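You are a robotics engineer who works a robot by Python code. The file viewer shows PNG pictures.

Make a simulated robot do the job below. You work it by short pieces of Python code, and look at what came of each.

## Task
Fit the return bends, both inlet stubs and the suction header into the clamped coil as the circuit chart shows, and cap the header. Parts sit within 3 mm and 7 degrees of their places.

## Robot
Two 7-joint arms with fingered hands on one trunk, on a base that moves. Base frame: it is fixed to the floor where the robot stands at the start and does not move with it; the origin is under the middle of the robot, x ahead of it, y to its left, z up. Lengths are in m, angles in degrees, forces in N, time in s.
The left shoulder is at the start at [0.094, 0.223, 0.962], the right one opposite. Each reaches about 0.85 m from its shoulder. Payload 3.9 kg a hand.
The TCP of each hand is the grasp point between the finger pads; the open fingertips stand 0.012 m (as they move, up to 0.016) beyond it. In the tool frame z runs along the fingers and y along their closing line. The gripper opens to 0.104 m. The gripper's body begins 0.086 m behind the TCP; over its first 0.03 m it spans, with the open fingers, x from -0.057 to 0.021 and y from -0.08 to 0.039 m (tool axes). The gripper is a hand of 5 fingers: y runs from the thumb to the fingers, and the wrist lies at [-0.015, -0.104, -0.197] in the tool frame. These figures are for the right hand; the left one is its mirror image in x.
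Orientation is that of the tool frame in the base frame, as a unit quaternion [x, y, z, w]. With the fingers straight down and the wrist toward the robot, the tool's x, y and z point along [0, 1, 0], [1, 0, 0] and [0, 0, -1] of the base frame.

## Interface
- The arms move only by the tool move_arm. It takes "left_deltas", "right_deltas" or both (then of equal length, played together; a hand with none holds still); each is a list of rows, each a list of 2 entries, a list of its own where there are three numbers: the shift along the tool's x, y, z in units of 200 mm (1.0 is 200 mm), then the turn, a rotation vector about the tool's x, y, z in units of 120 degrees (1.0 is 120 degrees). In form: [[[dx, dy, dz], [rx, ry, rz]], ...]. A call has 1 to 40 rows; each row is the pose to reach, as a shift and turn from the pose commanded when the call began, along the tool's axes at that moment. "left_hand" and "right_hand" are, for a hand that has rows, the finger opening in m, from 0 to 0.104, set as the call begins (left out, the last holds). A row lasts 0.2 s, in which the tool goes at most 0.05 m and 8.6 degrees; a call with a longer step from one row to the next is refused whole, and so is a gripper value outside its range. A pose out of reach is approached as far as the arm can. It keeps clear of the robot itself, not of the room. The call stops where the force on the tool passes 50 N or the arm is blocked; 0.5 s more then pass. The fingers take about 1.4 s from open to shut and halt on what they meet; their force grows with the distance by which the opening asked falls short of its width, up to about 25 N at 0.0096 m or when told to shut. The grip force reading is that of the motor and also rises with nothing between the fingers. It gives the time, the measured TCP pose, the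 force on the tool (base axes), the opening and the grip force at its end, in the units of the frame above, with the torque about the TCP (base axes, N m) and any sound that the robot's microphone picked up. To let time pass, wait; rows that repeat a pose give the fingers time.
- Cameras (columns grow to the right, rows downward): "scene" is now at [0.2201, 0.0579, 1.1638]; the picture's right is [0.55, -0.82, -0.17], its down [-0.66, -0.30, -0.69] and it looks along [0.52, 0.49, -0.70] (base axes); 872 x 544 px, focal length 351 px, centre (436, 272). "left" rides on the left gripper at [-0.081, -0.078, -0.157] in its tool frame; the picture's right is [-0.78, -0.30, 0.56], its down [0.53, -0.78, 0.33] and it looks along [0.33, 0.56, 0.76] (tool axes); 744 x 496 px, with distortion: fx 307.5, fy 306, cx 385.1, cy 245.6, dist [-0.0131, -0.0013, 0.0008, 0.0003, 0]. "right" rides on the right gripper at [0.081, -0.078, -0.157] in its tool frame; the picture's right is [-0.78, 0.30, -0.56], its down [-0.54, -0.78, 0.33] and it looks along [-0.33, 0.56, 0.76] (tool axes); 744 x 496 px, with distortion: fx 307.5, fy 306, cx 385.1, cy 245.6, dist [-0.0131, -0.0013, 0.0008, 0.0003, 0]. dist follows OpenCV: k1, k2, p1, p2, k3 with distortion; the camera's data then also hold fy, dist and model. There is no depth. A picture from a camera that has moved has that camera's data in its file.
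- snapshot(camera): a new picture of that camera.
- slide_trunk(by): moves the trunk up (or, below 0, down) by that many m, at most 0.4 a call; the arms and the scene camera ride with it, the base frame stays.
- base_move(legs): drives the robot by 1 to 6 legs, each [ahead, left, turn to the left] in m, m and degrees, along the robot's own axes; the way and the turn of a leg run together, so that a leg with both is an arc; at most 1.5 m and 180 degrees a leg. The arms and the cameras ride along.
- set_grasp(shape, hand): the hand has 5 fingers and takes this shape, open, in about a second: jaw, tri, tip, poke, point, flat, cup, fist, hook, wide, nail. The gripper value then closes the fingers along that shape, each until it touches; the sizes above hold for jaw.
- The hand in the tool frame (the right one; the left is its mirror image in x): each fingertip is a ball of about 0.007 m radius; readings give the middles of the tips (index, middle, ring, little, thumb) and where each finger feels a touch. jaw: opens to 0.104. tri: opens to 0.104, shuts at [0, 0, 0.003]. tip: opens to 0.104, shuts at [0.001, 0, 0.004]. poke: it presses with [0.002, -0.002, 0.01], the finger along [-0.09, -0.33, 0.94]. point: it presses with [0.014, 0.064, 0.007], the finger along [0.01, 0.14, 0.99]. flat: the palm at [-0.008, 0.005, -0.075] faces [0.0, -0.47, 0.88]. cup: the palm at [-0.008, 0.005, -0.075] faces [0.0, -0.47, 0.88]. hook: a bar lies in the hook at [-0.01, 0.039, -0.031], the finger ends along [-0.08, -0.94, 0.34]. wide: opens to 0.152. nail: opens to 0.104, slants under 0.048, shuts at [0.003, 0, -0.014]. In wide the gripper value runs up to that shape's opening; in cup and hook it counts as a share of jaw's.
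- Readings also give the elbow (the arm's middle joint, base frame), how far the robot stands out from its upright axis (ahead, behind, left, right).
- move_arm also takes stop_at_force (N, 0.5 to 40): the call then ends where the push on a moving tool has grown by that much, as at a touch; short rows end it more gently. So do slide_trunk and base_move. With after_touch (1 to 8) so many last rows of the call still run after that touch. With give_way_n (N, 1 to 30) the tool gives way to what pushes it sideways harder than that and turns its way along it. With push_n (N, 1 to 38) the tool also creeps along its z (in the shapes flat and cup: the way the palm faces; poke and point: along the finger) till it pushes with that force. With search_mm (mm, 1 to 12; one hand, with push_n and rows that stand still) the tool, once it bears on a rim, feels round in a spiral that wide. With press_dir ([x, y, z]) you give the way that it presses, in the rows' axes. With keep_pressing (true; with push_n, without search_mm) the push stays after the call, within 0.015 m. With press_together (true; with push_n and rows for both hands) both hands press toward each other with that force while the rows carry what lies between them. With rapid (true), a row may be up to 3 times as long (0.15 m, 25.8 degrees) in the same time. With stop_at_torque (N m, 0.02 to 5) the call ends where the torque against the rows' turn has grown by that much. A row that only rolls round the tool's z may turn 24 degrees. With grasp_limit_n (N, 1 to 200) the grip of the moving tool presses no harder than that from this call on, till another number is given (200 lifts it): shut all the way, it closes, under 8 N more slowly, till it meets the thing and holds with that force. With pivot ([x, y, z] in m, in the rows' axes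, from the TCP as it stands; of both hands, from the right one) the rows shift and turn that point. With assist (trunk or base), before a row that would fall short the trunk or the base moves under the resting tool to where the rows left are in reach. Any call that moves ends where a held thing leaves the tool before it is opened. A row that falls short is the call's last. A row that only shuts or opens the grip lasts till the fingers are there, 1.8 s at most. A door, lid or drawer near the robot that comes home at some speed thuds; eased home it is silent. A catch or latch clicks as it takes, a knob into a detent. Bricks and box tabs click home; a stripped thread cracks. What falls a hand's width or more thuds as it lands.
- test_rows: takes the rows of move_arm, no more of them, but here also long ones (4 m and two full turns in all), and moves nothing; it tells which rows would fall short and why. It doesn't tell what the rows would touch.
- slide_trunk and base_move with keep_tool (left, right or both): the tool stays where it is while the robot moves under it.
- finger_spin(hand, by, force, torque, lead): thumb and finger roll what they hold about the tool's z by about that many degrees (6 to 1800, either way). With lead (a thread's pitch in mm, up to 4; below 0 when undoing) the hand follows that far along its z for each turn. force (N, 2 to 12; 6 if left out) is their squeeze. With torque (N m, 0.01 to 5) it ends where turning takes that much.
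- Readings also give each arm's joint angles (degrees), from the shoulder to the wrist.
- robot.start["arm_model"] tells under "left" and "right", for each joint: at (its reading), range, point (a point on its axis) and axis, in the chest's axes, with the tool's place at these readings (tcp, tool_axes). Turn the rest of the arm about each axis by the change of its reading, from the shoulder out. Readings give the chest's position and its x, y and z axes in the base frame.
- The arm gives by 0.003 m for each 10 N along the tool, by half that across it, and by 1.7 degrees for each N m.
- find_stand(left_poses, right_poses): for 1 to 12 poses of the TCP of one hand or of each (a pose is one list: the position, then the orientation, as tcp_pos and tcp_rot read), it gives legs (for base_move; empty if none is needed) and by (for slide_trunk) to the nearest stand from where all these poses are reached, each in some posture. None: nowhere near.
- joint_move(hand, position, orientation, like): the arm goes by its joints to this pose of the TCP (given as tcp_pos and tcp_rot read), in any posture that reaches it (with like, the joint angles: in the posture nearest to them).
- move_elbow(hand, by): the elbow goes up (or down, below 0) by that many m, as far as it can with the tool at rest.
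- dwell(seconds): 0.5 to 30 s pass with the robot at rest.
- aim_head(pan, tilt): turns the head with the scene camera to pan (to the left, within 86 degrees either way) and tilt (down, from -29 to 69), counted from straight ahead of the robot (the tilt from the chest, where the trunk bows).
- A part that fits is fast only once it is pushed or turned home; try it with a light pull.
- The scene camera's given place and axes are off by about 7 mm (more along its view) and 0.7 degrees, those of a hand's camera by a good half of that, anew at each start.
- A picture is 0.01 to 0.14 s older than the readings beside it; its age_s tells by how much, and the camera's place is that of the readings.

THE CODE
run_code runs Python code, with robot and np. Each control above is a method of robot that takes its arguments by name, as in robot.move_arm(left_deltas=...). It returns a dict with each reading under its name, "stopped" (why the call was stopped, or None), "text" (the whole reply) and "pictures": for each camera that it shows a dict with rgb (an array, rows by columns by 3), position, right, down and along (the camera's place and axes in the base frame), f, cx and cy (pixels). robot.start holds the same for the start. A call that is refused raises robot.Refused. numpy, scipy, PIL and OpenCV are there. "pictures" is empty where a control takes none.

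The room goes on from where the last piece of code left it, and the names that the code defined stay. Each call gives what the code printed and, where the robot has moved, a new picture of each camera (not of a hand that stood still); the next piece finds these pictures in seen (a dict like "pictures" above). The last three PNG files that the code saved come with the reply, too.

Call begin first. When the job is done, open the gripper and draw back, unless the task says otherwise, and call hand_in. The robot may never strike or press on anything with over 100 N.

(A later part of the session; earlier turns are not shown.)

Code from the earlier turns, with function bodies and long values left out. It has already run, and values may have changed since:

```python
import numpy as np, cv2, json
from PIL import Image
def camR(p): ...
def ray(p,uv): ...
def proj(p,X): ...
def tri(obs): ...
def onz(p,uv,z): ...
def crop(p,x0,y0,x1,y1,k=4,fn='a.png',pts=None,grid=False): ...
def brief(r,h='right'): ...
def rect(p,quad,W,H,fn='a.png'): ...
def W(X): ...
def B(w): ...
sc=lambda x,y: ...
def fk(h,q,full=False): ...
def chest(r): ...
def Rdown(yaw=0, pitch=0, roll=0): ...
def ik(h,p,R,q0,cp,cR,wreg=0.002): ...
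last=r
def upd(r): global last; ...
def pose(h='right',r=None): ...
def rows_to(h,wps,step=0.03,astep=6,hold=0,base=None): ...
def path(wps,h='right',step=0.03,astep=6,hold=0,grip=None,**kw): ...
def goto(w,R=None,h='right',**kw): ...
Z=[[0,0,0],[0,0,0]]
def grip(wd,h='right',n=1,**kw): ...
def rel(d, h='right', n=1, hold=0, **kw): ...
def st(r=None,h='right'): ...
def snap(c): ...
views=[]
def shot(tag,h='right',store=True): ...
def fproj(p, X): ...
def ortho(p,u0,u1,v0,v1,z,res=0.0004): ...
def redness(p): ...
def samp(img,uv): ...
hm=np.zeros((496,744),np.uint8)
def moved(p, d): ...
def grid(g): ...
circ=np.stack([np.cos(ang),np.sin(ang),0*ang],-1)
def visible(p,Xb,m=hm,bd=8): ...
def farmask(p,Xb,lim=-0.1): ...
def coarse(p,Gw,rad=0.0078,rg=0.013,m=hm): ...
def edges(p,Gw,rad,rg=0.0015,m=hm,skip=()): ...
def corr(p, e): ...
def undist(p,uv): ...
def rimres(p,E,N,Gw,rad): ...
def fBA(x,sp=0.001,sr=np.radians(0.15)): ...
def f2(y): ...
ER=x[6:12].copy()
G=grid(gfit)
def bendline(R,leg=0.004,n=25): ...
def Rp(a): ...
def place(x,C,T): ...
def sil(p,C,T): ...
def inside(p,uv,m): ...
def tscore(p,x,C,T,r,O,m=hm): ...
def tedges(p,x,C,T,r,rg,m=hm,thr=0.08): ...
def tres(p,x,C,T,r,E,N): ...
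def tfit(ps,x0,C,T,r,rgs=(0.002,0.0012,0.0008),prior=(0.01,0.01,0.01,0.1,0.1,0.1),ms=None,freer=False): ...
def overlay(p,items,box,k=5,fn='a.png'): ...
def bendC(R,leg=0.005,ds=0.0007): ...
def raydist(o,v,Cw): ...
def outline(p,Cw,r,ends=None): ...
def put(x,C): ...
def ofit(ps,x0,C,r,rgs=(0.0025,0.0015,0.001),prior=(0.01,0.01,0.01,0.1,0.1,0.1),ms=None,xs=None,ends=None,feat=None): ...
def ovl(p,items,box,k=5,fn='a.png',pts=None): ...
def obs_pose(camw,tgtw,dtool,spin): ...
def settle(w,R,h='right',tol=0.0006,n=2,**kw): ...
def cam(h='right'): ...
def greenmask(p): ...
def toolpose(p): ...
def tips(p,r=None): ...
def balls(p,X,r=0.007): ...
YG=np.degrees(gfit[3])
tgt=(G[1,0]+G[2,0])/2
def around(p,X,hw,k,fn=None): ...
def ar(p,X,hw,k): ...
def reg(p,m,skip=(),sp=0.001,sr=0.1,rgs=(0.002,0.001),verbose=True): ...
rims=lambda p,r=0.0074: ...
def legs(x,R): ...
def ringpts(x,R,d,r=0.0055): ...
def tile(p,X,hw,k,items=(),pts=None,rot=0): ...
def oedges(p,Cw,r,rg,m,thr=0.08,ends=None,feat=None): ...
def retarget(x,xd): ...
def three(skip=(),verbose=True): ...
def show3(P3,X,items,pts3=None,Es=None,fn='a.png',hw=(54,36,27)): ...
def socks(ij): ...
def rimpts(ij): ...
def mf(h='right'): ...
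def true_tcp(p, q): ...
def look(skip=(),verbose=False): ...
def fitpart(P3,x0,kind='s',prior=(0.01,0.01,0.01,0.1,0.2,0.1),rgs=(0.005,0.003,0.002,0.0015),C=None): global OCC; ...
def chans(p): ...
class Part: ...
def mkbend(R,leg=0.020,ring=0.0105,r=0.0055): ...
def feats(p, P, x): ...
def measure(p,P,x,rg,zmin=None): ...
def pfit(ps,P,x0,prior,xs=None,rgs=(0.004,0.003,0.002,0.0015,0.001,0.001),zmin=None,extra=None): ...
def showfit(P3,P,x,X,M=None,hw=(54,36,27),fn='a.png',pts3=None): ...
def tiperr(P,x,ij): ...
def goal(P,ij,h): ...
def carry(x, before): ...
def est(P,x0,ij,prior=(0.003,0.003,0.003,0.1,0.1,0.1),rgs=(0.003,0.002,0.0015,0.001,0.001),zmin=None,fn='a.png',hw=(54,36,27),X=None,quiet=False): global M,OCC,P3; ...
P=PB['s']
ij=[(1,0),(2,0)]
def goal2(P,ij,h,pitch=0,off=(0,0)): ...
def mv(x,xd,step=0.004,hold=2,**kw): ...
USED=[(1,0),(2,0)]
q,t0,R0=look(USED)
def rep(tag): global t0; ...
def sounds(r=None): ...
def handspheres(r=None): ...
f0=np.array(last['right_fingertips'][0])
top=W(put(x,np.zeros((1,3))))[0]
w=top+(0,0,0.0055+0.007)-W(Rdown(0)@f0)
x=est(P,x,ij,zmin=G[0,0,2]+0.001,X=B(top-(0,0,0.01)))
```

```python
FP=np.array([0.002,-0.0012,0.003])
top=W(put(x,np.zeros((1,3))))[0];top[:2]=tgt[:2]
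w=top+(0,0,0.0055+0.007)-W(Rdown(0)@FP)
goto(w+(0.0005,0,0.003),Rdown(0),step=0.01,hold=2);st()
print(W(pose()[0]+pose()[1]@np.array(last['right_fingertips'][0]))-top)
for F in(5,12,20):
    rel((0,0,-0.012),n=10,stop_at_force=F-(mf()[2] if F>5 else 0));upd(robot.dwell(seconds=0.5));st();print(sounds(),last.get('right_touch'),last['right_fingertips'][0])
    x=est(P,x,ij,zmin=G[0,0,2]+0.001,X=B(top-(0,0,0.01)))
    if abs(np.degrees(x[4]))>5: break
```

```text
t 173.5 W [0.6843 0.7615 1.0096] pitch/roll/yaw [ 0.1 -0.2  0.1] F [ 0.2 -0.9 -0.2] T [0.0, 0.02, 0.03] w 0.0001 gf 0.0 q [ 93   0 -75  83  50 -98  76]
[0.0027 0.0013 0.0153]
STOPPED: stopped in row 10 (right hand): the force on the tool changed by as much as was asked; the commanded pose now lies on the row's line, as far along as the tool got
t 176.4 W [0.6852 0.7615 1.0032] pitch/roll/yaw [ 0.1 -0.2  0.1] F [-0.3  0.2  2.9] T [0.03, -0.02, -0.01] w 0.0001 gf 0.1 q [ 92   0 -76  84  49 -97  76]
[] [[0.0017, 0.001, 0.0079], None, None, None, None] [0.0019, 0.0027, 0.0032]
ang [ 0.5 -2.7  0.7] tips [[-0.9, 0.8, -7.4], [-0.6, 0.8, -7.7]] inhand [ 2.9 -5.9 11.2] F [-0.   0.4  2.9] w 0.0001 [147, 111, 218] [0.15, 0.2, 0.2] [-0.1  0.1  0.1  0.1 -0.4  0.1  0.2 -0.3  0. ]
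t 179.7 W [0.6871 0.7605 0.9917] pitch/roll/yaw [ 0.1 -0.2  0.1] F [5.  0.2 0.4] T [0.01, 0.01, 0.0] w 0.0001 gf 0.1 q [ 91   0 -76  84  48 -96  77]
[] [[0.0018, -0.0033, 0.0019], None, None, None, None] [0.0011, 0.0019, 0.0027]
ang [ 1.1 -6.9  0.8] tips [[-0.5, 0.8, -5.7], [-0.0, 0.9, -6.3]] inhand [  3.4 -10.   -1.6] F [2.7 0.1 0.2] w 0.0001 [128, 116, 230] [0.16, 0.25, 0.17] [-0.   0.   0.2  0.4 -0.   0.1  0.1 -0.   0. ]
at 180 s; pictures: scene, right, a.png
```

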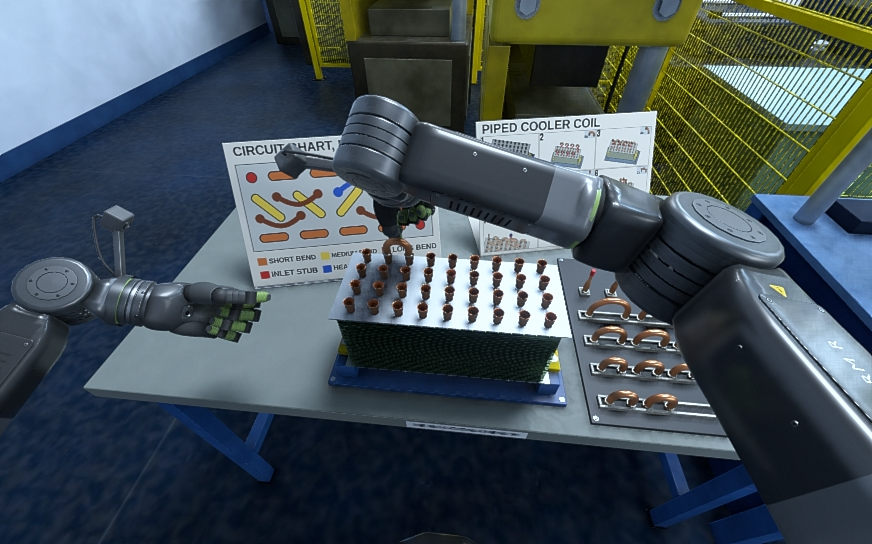

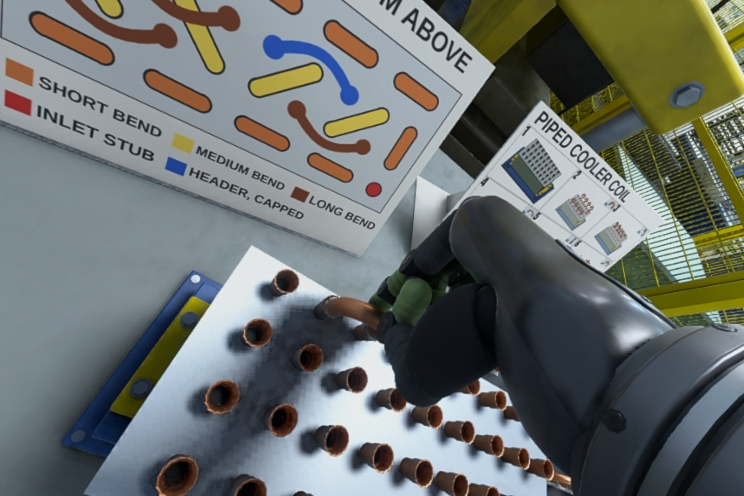

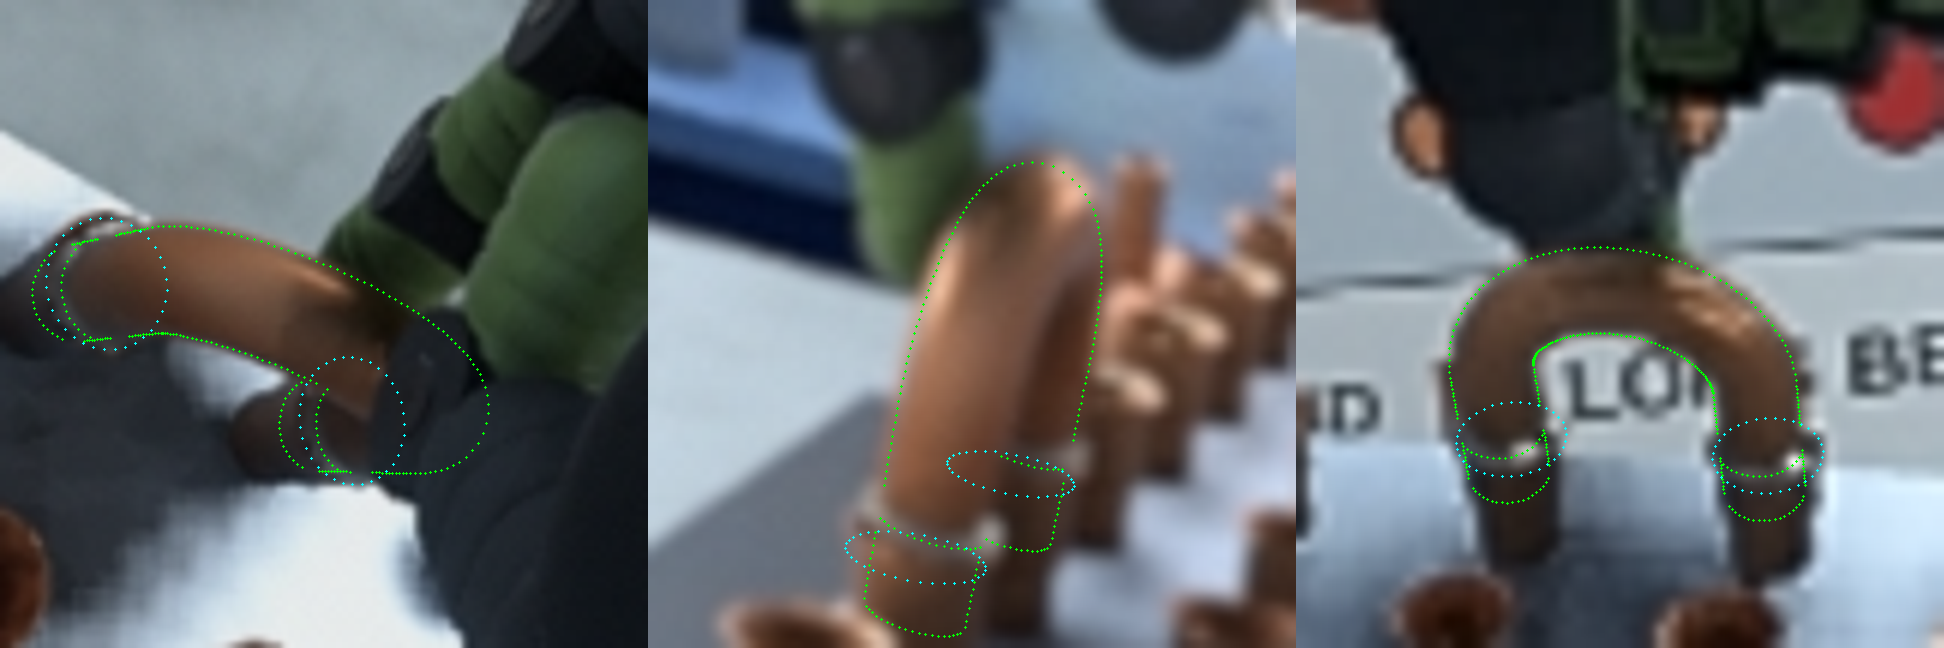

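```python
rel((0.004,0,0.003),n=2);rel((0,0,0.035),n=4,hold=1)
upd(robot.set_grasp(shape='tri',hand='right'));grip(0.0,n=3,grasp_limit_n=200);upd(robot.dwell(seconds=0.5));st();print(last['right_fingertips'])
x=est(P,goal2(P,ij,-0.0075),ij,zmin=G[0,0,2]+0.001,X=B(top-(0,0,0.01)),fn=None)
w=top+(0,0,0.0138)
goto(w+(0.0,0,0.004),Rdown(0),step=0.01,hold=2);st()
x=est(P,x,ij,zmin=G[0,0,2]+0.001,X=B(top))
# empty socket close-up
v=corr(views[2],ER);crop(v,20,230,180,390,10,'b.png');
```

```text
t 188.0 W [0.689  0.7606 1.0291] pitch/roll/yaw [ 0.1 -0.2  0.1] F [0.2 0.4 0.1] T [-0.01, 0.0, 0.02] w 0.0002 gf 24.7 q [ 94  -1 -73  82  50 -99  74]
[[0.0105, 0.0012, 0.0033], [-0.009, 0.0009, 0.002], [-0.0248, -0.0062, -0.0638], [-0.0368, -0.0067, -0.0693], [0.0, -0.0007, 0.001]]
ang [-0.2  0.9  0.5] tips [[-0.6, -0.1, -7.5], [-0.5, -0.1, -7.4]] inhand [ 3.5 -7.1 37. ] F [ 0.2 -0.2 -0.4] w 0.0002 [182, 129, 220] [0.15, 0.19, 0.17] [-0.   0.   0.1 -0.3 -0.3  0.1  0.1 -0.2 -0. ]
t 189.2 W [0.68   0.7637 1.01  ] pitch/roll/yaw [-0.2  0.2 -0.3] F [0.2 0.5 0.1] T [-0.02, 0.01, 0.03] w 0.0002 gf 25.0 q [ 92  -1 -74  84  49 -99  77]
ang [-0.4  0.2  0.1] tips [[-0.2, -0.1, -7.7], [-0.2, -0.1, -7.4]] inhand [ 0.2  1.9 18. ] F [-0.1 -0.4  0.1] w 0.0002 [132, 119, 194] [0.16, 0.23, 0.19] [-0.   0.   0.  -0.2 -0.2 -0.   0.1 -0.2 -0.1]
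at 189 s; pictures: scene, right, a.png, b.png
```

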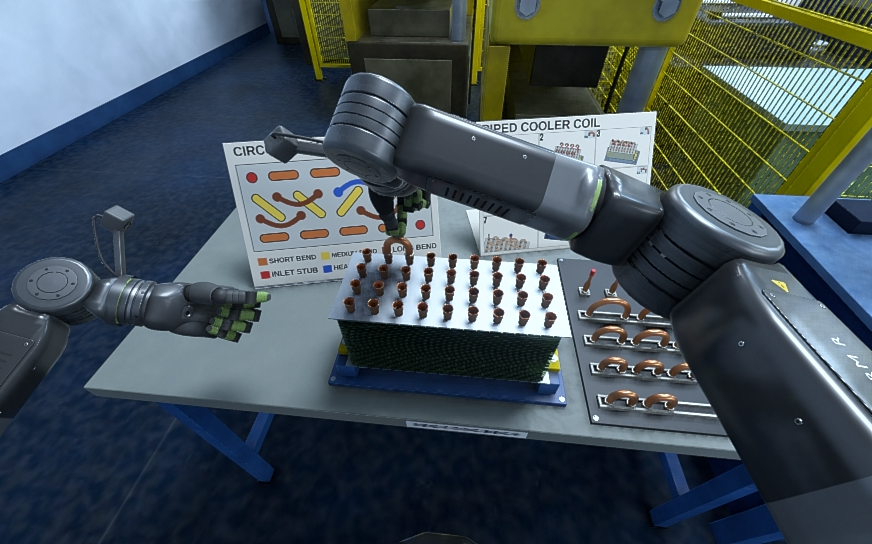

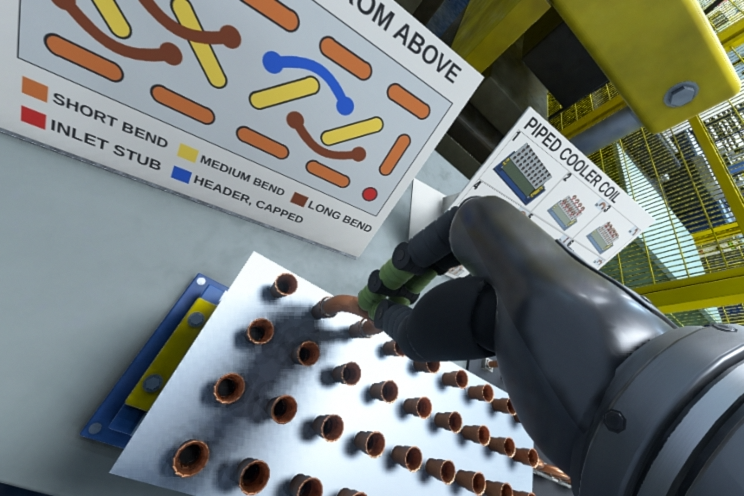

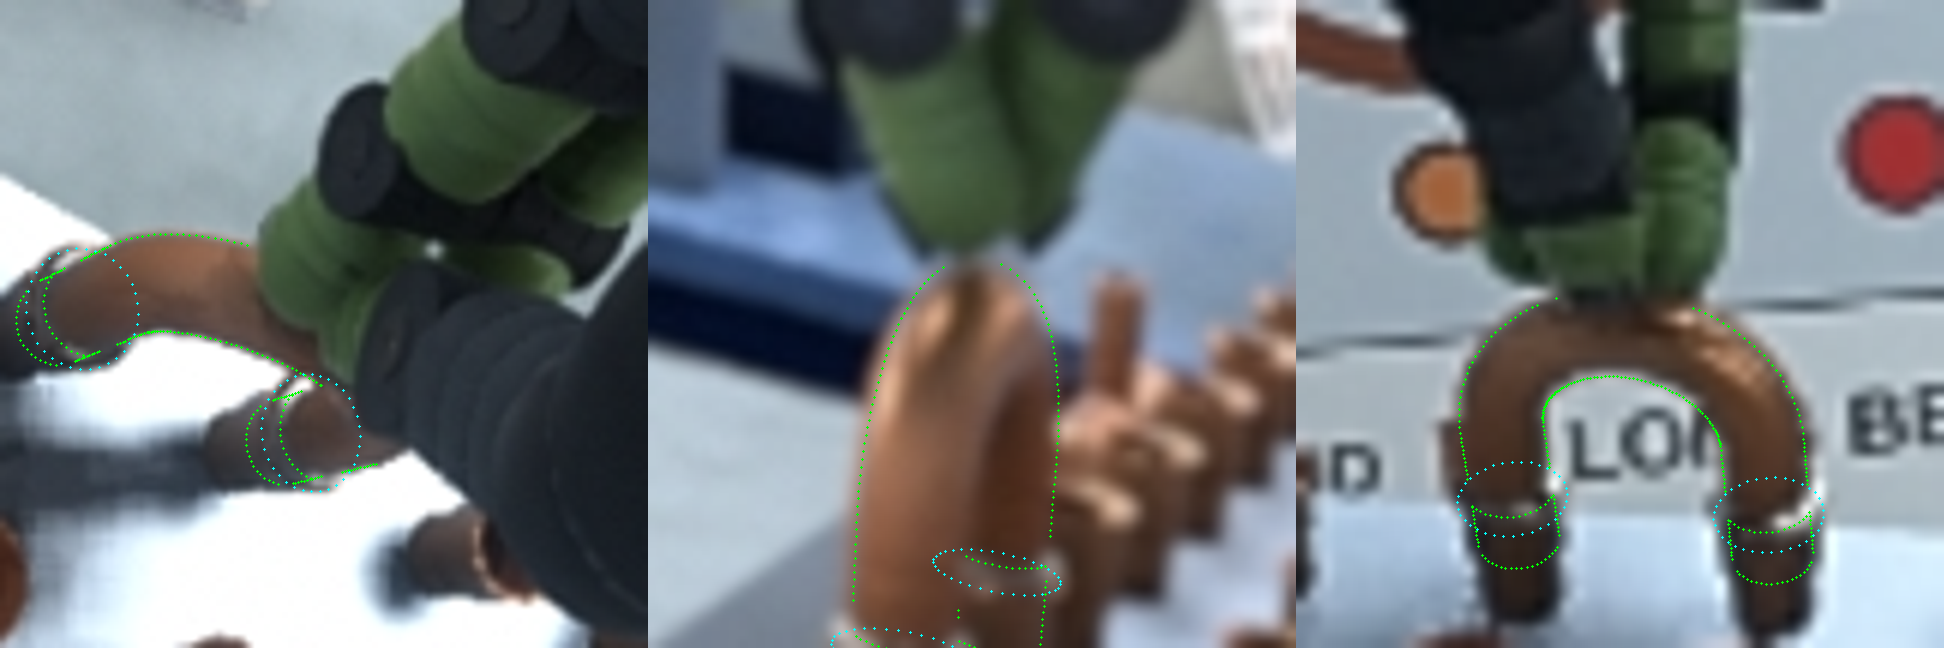

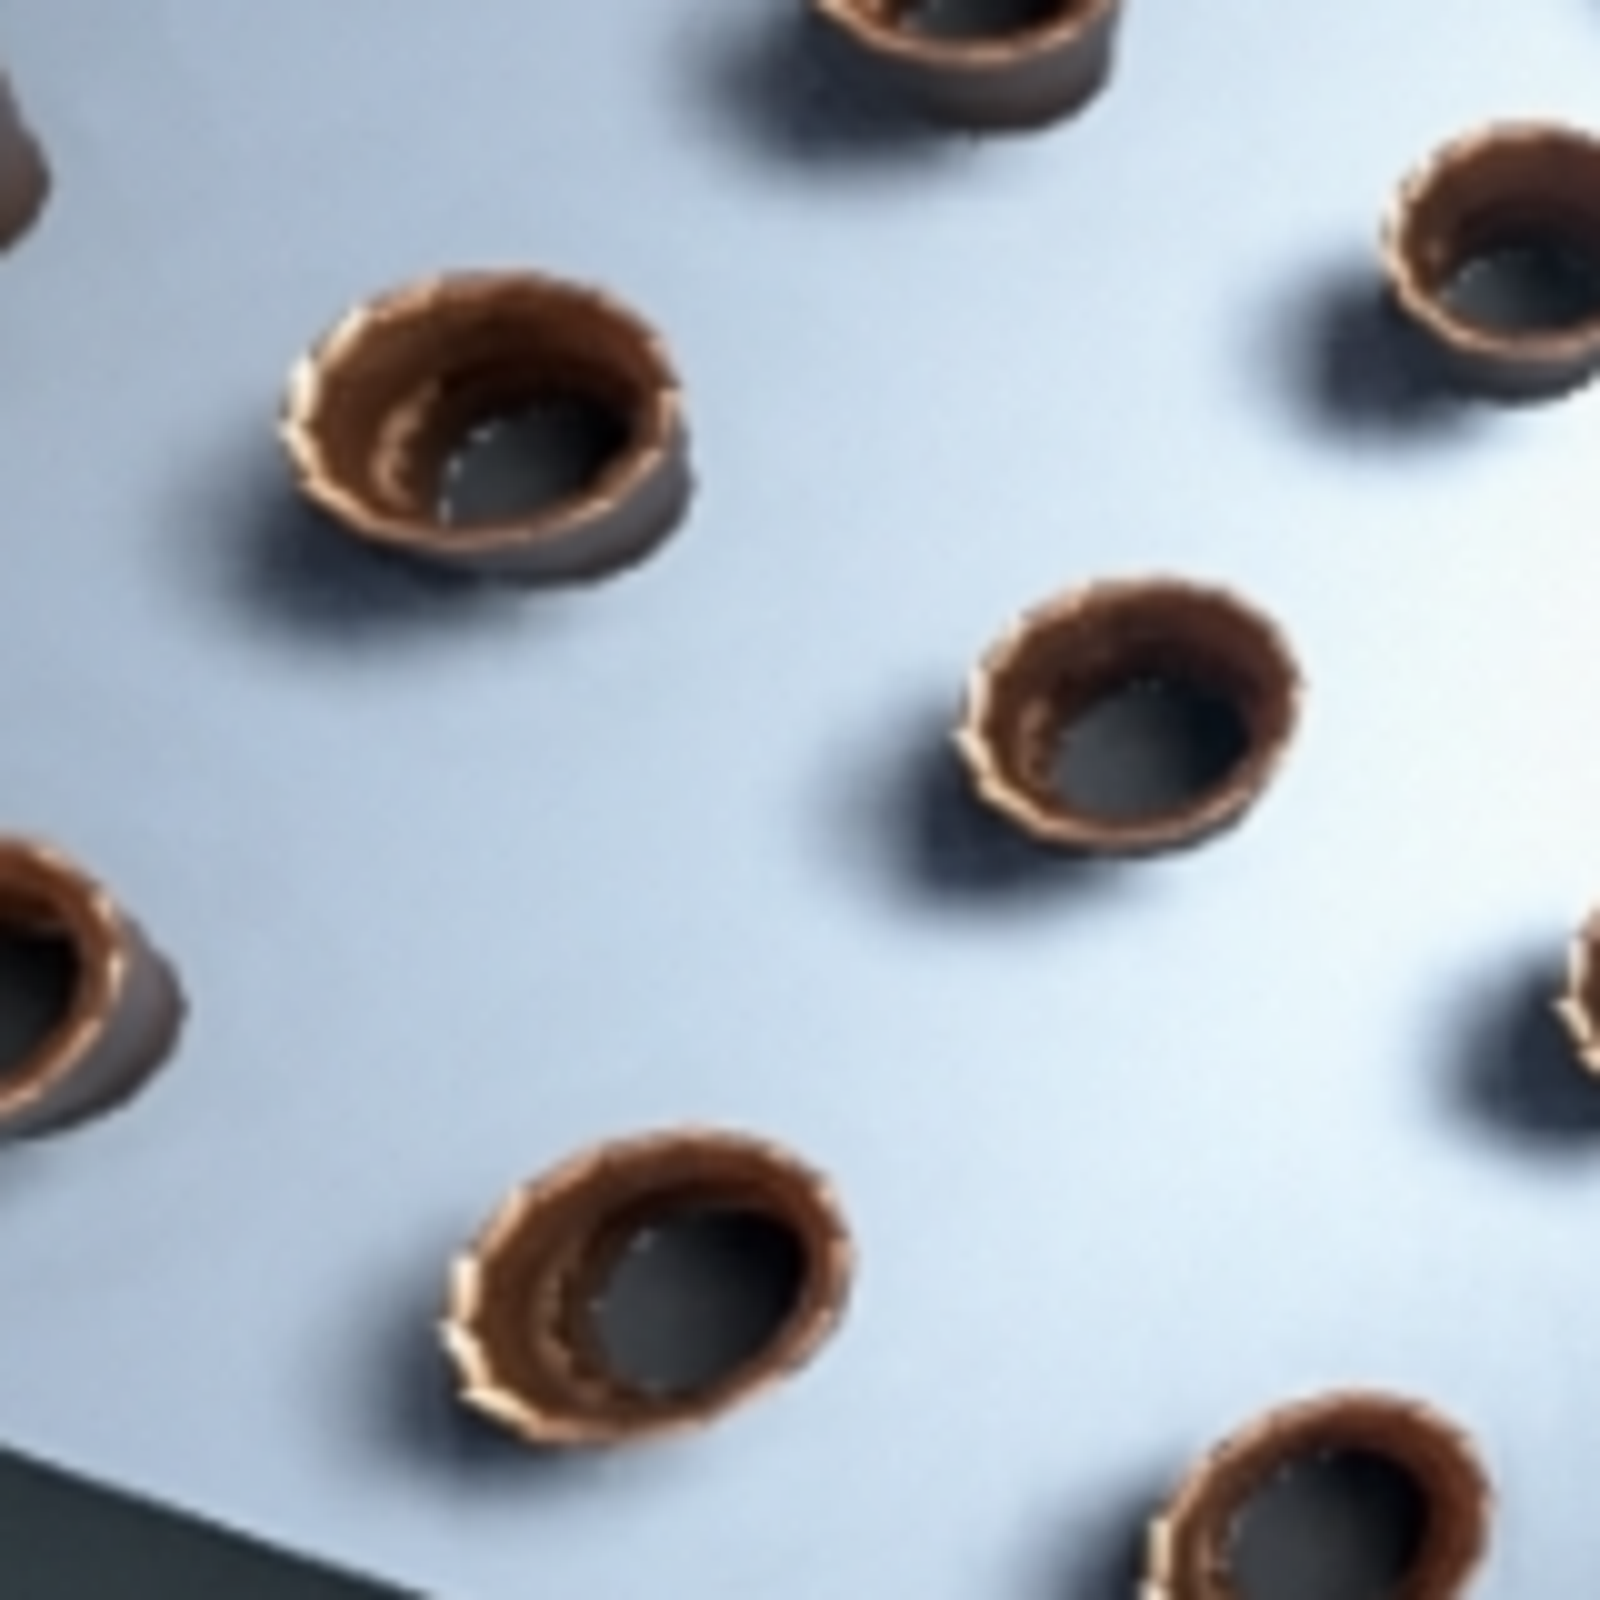

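```python
v=reg(corr(views[2],ER),hm)
c=crop(v,20,230,180,390,10,None)
for (i,j) in[(3,2),(4,2),(4,3)]:
    for dz,r_,col in[(0,0.0074,(0,255,0)),(-0.008,0.0055,(255,0,255)),(-0.016,0.0053,(0,255,255)),(-0.022,0.0053,(255,255,0))]:
        for q in fproj(v,B(G[i,j]+(0,0,dz))+circ*r_): cv2.circle(c,(int(round((q[0]-20+.5)*10-.5)),int(round((q[1]-230+.5)*10-.5))),2,col,-1)
Image.fromarray(c).save('b.png')
for i in range(9):
    for j in range(4):
        uv=fproj(v,B(G[i,j]))
        if 20<uv[0]<180 and 230<uv[1]<390: print(i,j,uv)
# plate height from a corner
pp=[reg(corr(views[k],ER),hm,verbose=False) for k in(0,1,3)]
print(tri([(pp[0],(75.5,149)),(pp[1],(213.5,212))]))
```

```text
reg right 424 rot [0.   0.02 0.05] shift [-0.4 -0.4 -0.4] med 0.13
4 2 [ 68.6601 270.3329]
5 1 [173.0547 253.6273]
5 2 [133.4533 300.3297]
5 3 [ 85.2322 357.7441]
6 3 [152.1594 383.4625]
(array([0.5721, 0.9375, 0.9404]), [array([-0.,  0.]), array([ 0., -0.])])
at 189 s; pictures: b.png
```

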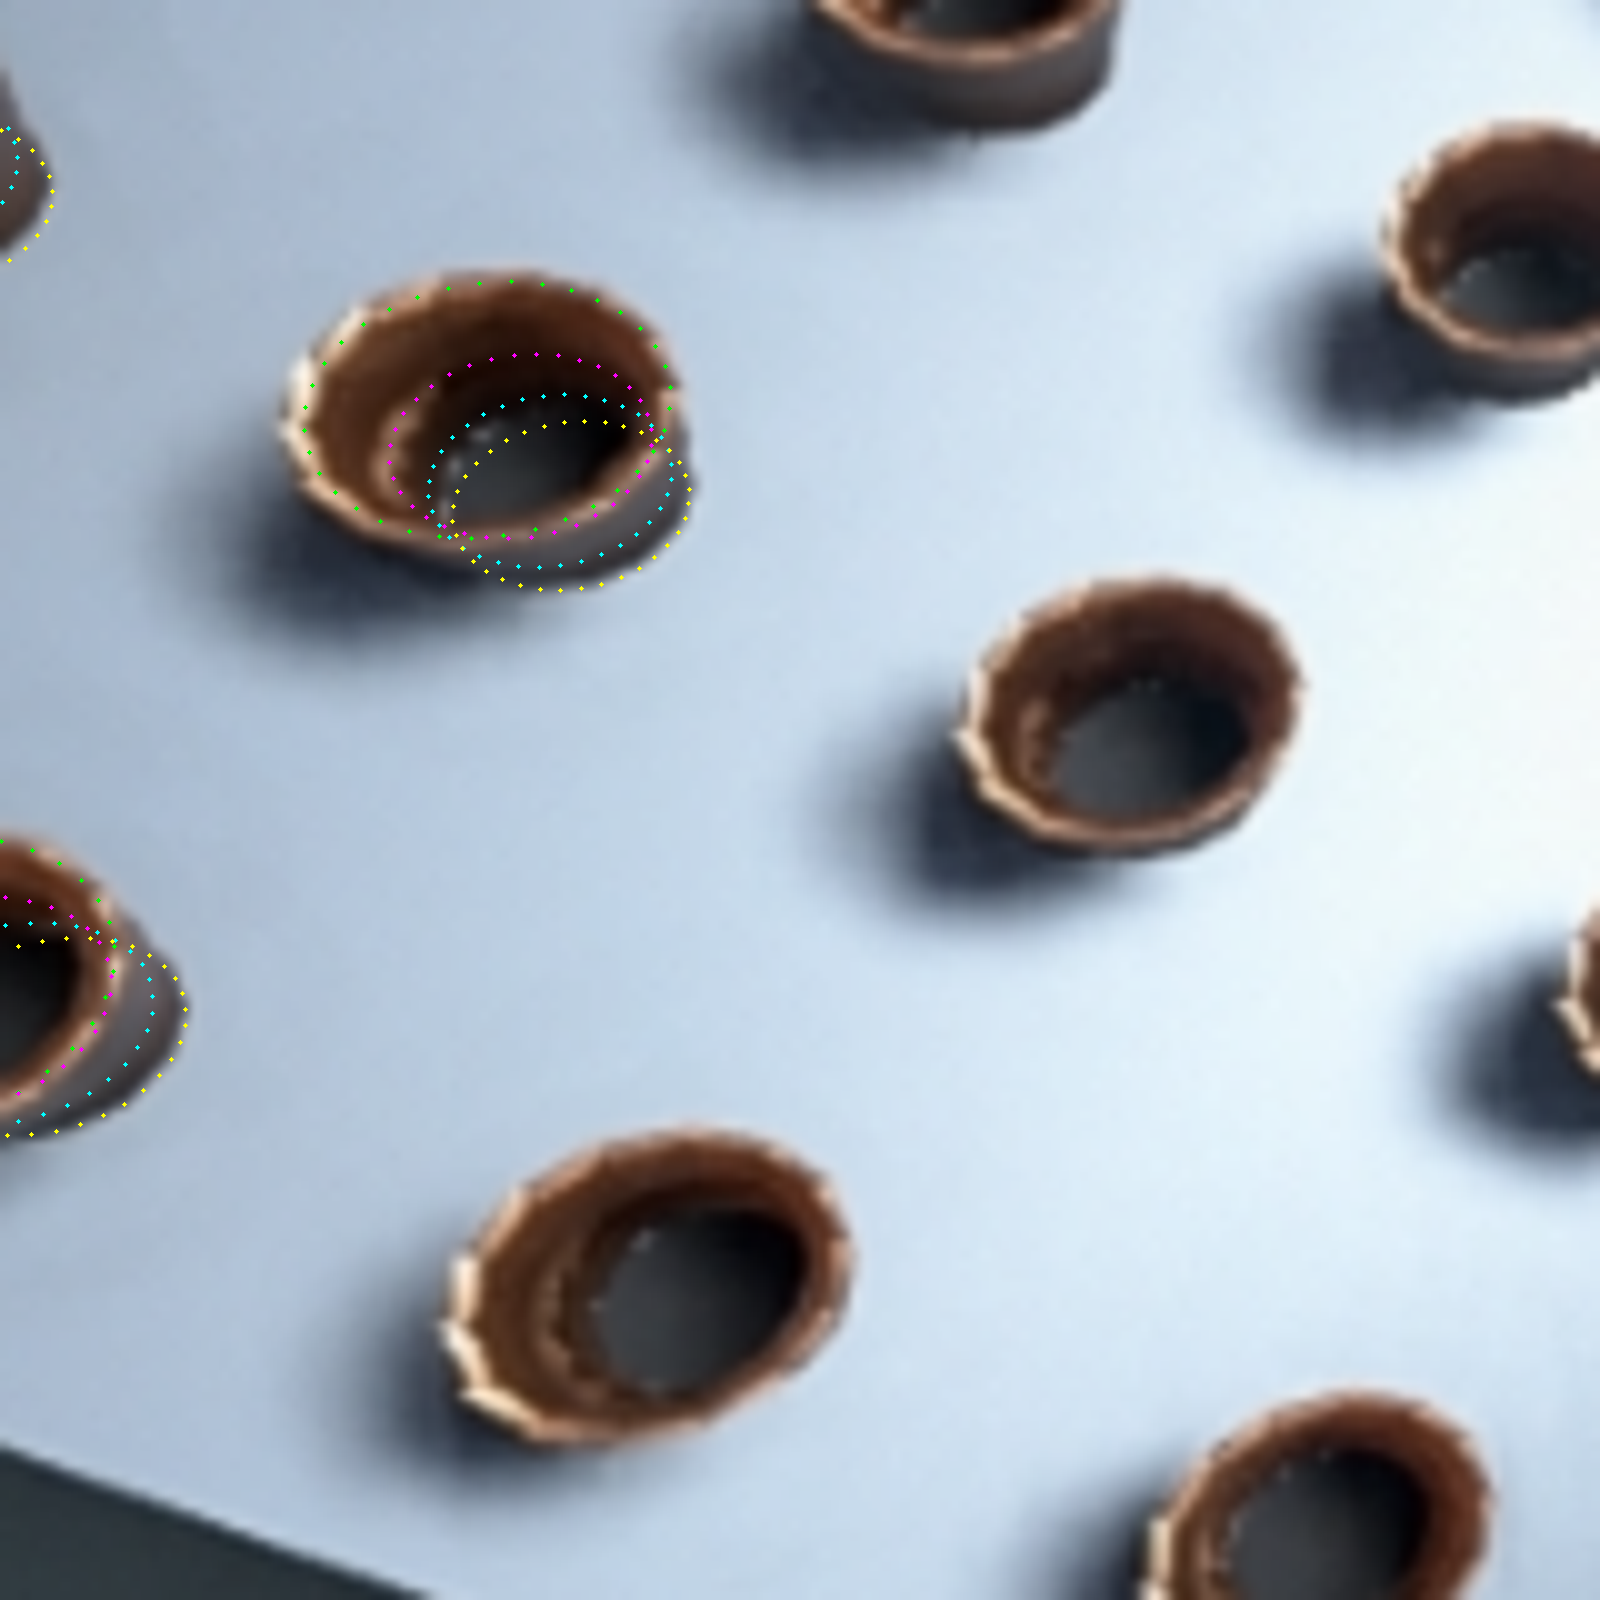

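```python
rel((0.0015,0,-0.003),n=2,hold=1);st()
rel((0,0,-0.009),n=9,stop_at_force=14);st();print(sounds(),last.get('right_touch'),last['right_fingertips'])
upd(robot.dwell(seconds=0.5));st()
x=est(P,x,ij,zmin=G[0,0,2]+0.001,X=B(top-(0,0,0.01)))
```

```text
t 190.1 W [0.6826 0.7639 1.0065] pitch/roll/yaw [-0.2  0.3 -0.3] F [ 0.5 -0.3 -0.6] T [-0.02, -0.01, -0.02] w 0.0002 gf 25.1 q [ 92  -1 -75  83  49 -98  76]
t 192.4 W [0.682  0.7651 1.0039] pitch/roll/yaw [ 0.   0.3 -0.2] F [ 0.1 -0.  10.6] T [-0.04, 0.0, -0.01] w 0.0002 gf 10.1 q [ 91  -1 -75  83  48 -98  76]
[] None [[0.0086, 0.0006, 0.0036], [-0.0079, -0.0013, 0.0014], [-0.024, -0.0075, -0.0587], [-0.0372, -0.0068, -0.0663], [0.0016, -0.0052, 0.0034]]
t 192.9 W [0.6818 0.7652 1.0037] pitch/roll/yaw [ 0.   0.3 -0.2] F [-0.2  0.4 10.4] T [0.0, 0.04, 0.0] w 0.0002 gf 14.2 q [ 91  -1 -75  83  48 -98  77]
ang [0.3 0.9 0.5] tips [[-0.3, 0.4, -7.1], [-0.2, 0.4, -7.3]] inhand [-1.2  0.4 11.4] F [-0.6  0.5 10.4] w 0.0002 [102, 84, 180] [0.17, 0.3, 0.17] [-0.   0.   0.  -0.   0.2  0.   0.1 -0.1 -0.1]
at 193 s; pictures: scene, right, a.png
```

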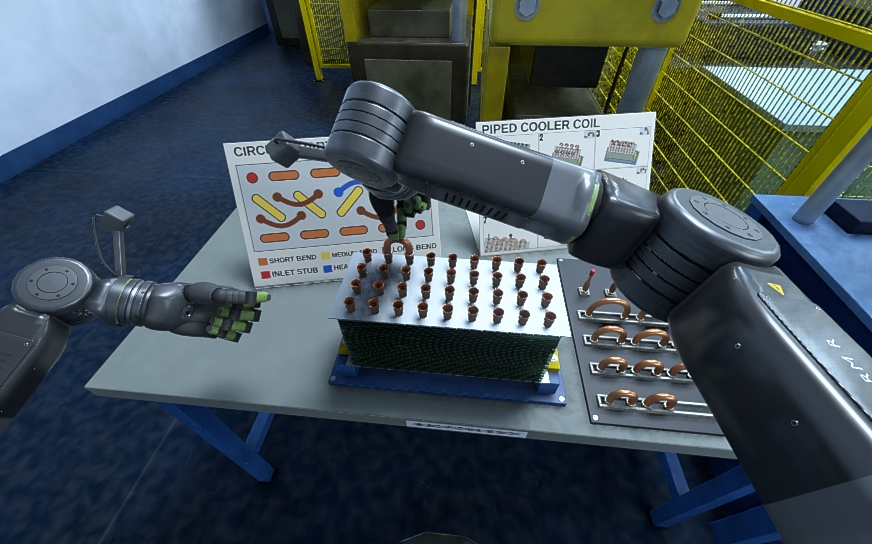

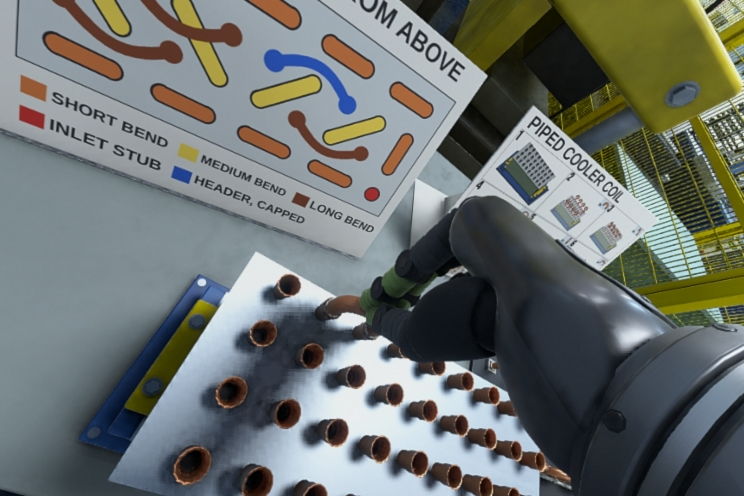

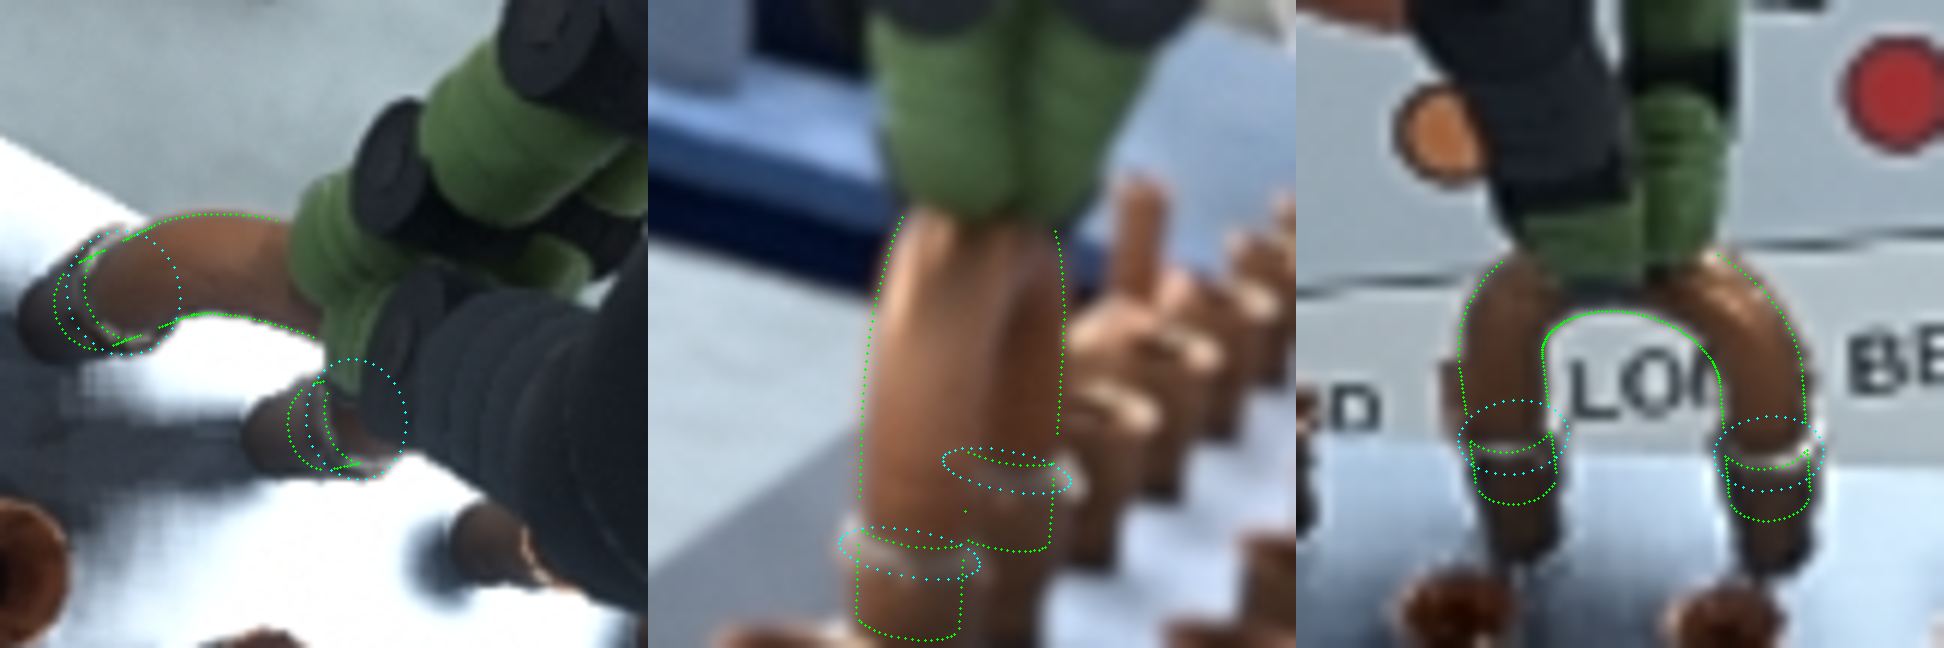

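```python
rel((0,0,-0.005),n=5,stop_at_force=12);st();print(sounds(),last.get('right_touch'),last['right_fingertips'])
x=est(P,x,ij,zmin=G[0,0,2]+0.001,X=B(top-(0,0,0.01)),fn='b.png')
rel((0,0,0.012),n=4);rel((0,0,0.03),n=3,hold=2);st()
x=est(P,x,ij,zmin=G[0,0,2]+0.001,X=B(top-(0,0,0.01)))
```

```text
t 194.3 W [0.6826 0.7647 1.0034] pitch/roll/yaw [ 0.3  0.4 -0.3] F [-0.  -1.4 18.3] T [0.02, 0.02, 0.01] w 0.0002 gf 5.0 q [ 91  -1 -75  83  48 -98  77]
[] None [[0.0089, 0.0008, 0.0046], [-0.0084, -0.0026, 0.0006], [-0.025, -0.0068, -0.0584], [-0.0367, -0.0082, -0.0652], [0.001, -0.0066, 0.0032]]
ang [-0.1  1.1  0.8] tips [[-0.5, 0.3, -7.3], [-0.2, 0.3, -7.2]] inhand [-0.6 -0.4 11.1] F [-0.  -1.4 18.3] w 0.0002 [95, 88, 172] [0.18, 0.29, 0.17] [-0.  -0.   0.1 -0.2  0.4 -0.   0.1 -0.1 -0.1]
t 197.2 W [0.683  0.7652 1.0362] pitch/roll/yaw [-0.2  0.1 -0.3] F [-0.7 -1.   0.5] T [-0.04, -0.01, 0.0] w 0.0002 gf 23.3 q [  95   -1  -73   82   51 -100   75]
ang [-0.   0.9  0.7] tips [[-0.8, -0.0, -7.2], [-0.5, -0.0, -7.2]] inhand [-1.4 -1.  43.9] F [-0.2 -0.3  0.1] w 0.0002 [185, 132, 223] [0.13, 0.26, 0.17] [-0.   0.   0.1 -0.2  0.4  0.1  0.  -0.1 -0. ]
at 197 s; pictures: scene, right, b.png, a.png
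```

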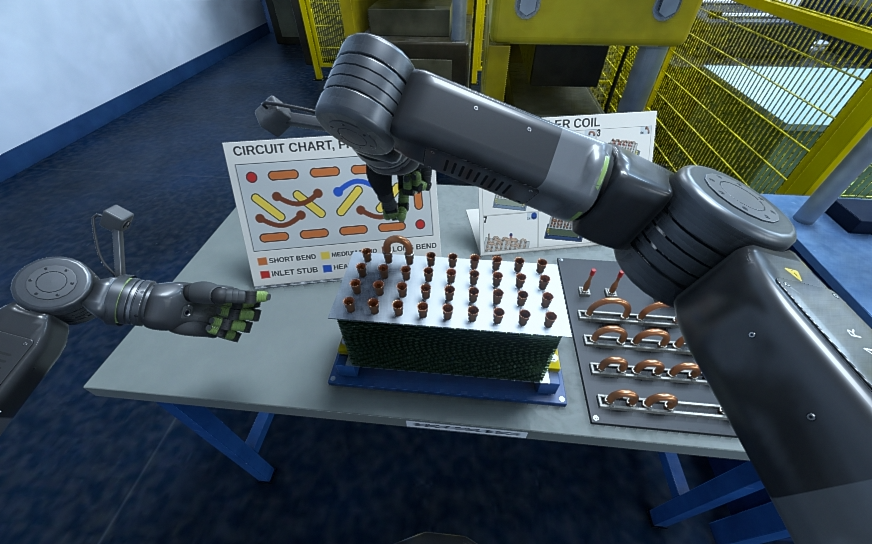

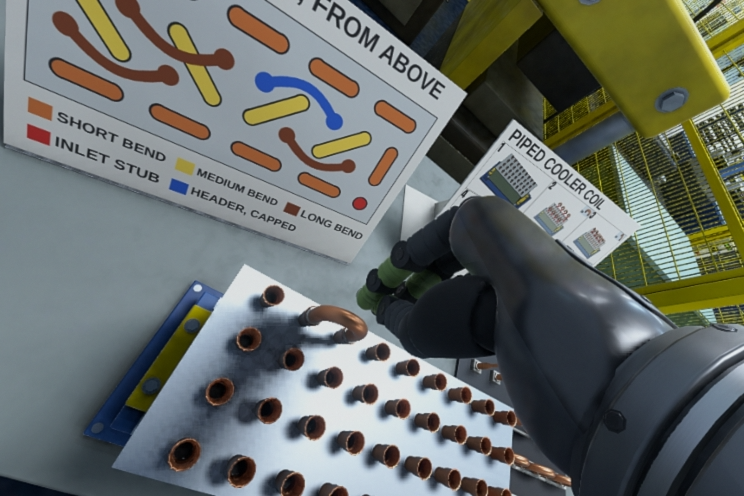

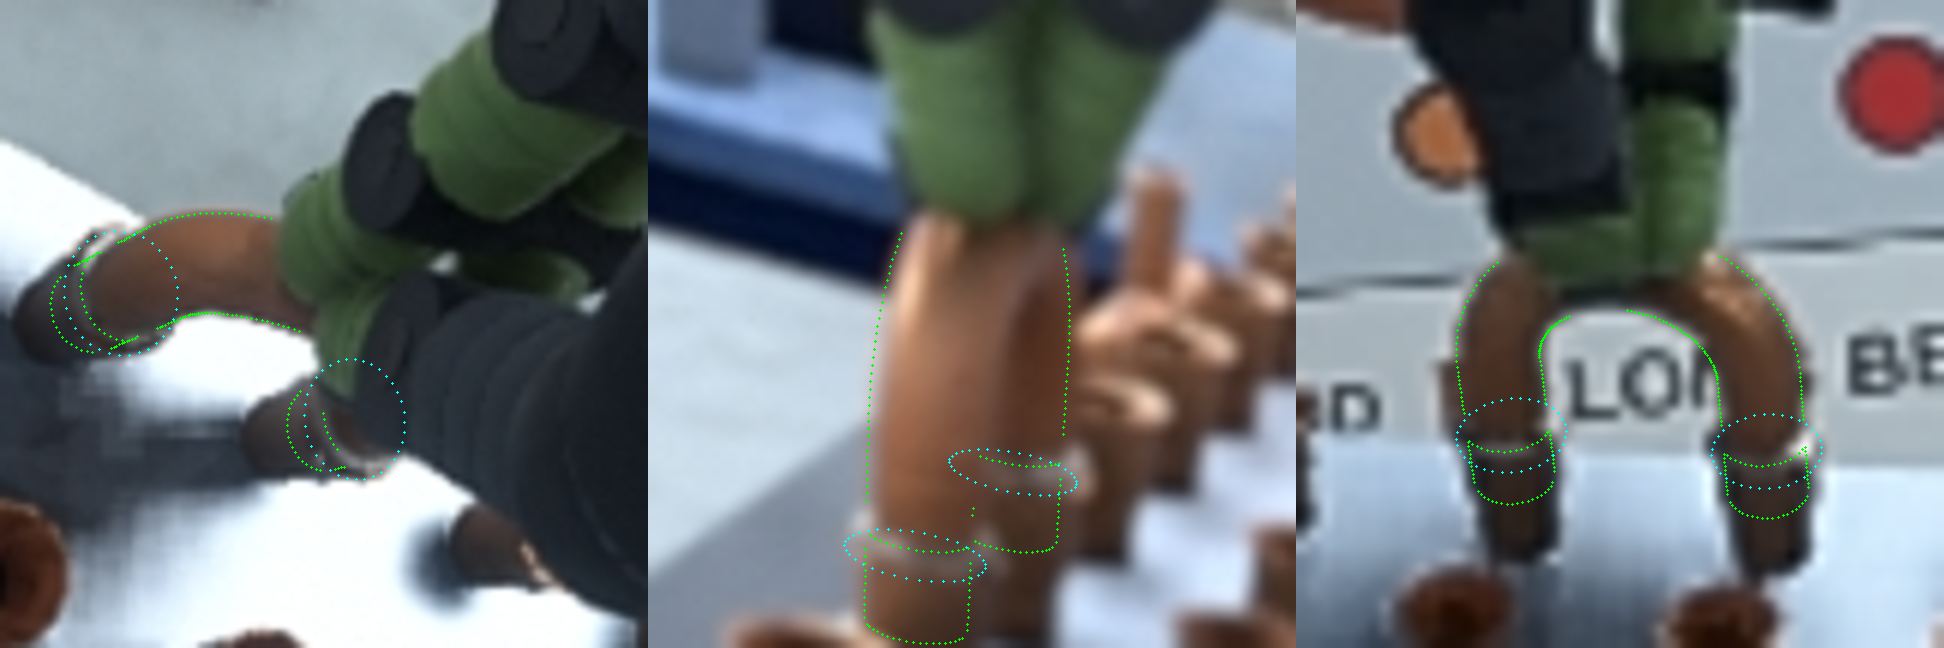

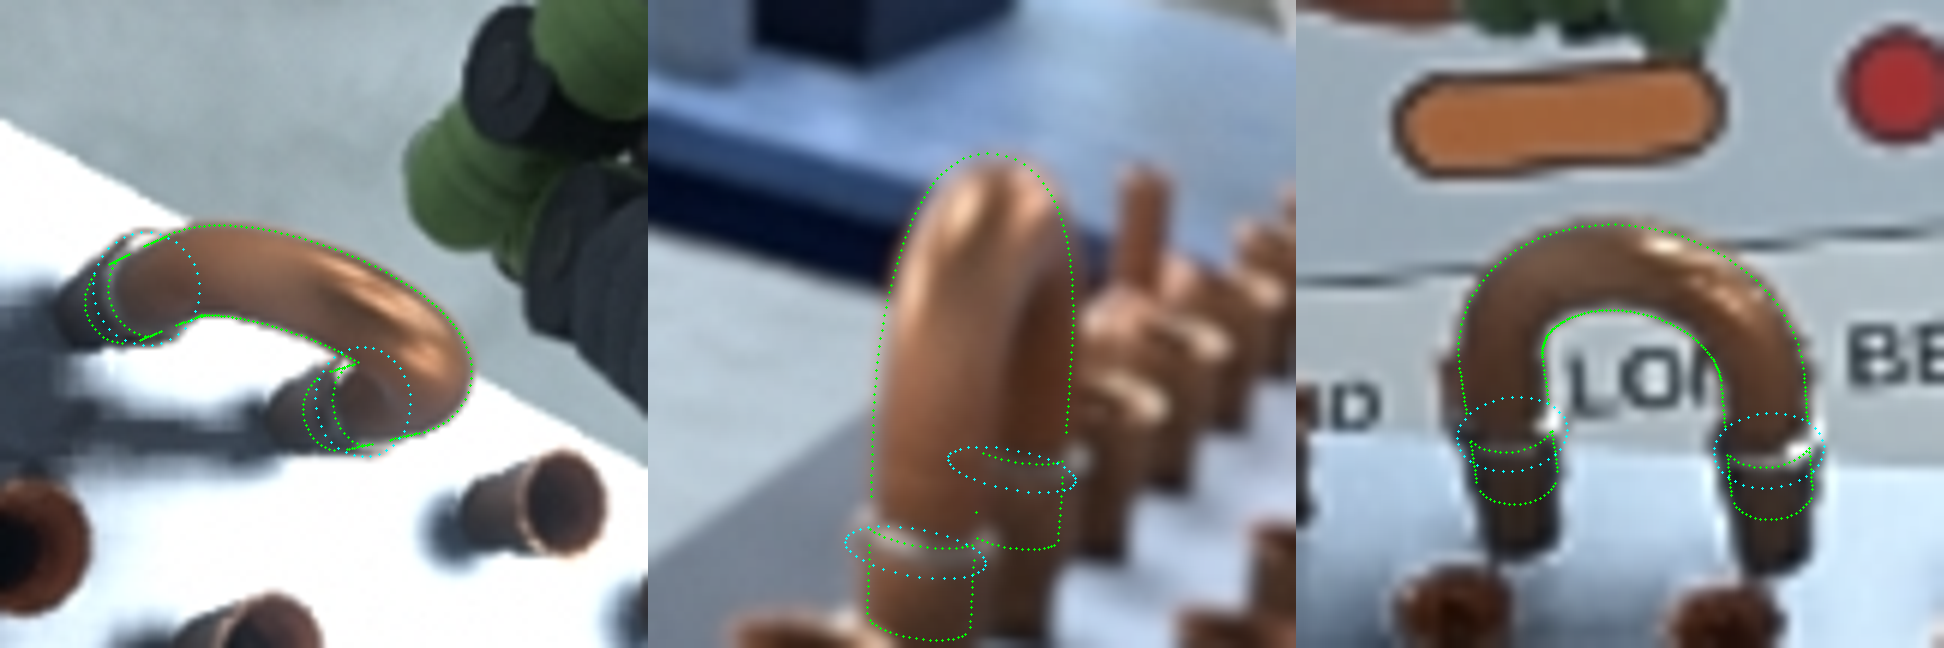

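```python
top=W(put(x,np.zeros((1,3))))[0];top[:2]=tgt[:2]
goto(top+(0.002,0,0.02),Rdown(YG),grip=0.028,hold=5)
goto(top+(0.002,0,0.001),Rdown(YG),step=0.006,hold=2);st()
grip(0.0,grasp_limit_n=15);st();print(last.get('right_touch'))
x=est(P,x,ij,zmin=G[0,0,2]+0.001,fn=None)
rel((0,0,0.004),n=4,hold=2,stop_at_force=4);st()
x=est(P,x,ij,zmin=G[0,0,2]+0.001)
```

```text
t 199.9 W [0.6839 0.7632 0.9918] pitch/roll/yaw [0.2 0.1 0.2] F [-0.9  0.4  0.1] T [0.0, 0.0, -0.01] w 0.0262 gf 0.0 q [ 90   0 -76  84  47 -97  77]
t 201.3 W [0.6843 0.7632 0.9916] pitch/roll/yaw [0.2 0.1 0.1] F [ 0.9  0.4 -0.5] T [0.0, -0.03, -0.06] w 0.0048 gf 14.9 q [ 90   0 -76  84  47 -97  77]
[[0.0102, 0.004, 0.004], [-0.0087, 0.005, 0.0039], None, None, [-0.0004, -0.007, 0.0012]]
ang [0.3 1.2 2.5] tips [[-1.1, 0.6, -6.3], [0.3, 0.7, -6.5]] inhand [ 1.1 -2.  -1.6] F [0.2 0.1 0.1] w 0.0048 [131, 99, 136] [0.18, 0.19, 0.2] [-0.  -0.   0.1 -0.2  0.4 -0.1  0.1 -0.1  0. ]
t 202.6 W [0.6831 0.764  0.995 ] pitch/roll/yaw [0.2 0.1 0.1] F [ 1.   0.9 -1. ] T [0.02, -0.1, -0.07] w 0.004 gf 15.0 q [ 91   0 -76  84  48 -97  77]
ang [-1.3  1.5  1.6] tips [[-0.9, 0.2, -3.1], [0.0, 0.3, -2.2]] inhand [ 1.  -0.7 -1.9] F [ 1.2  0.2 -1.7] w 0.004 [142, 110, 160] [0.18, 0.22, 0.21] [-0.  -0.   0.1 -0.1  0.4 -0.1  0.1 -0.1  0. ]
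at 203 s; pictures: scene, right, a.png
```

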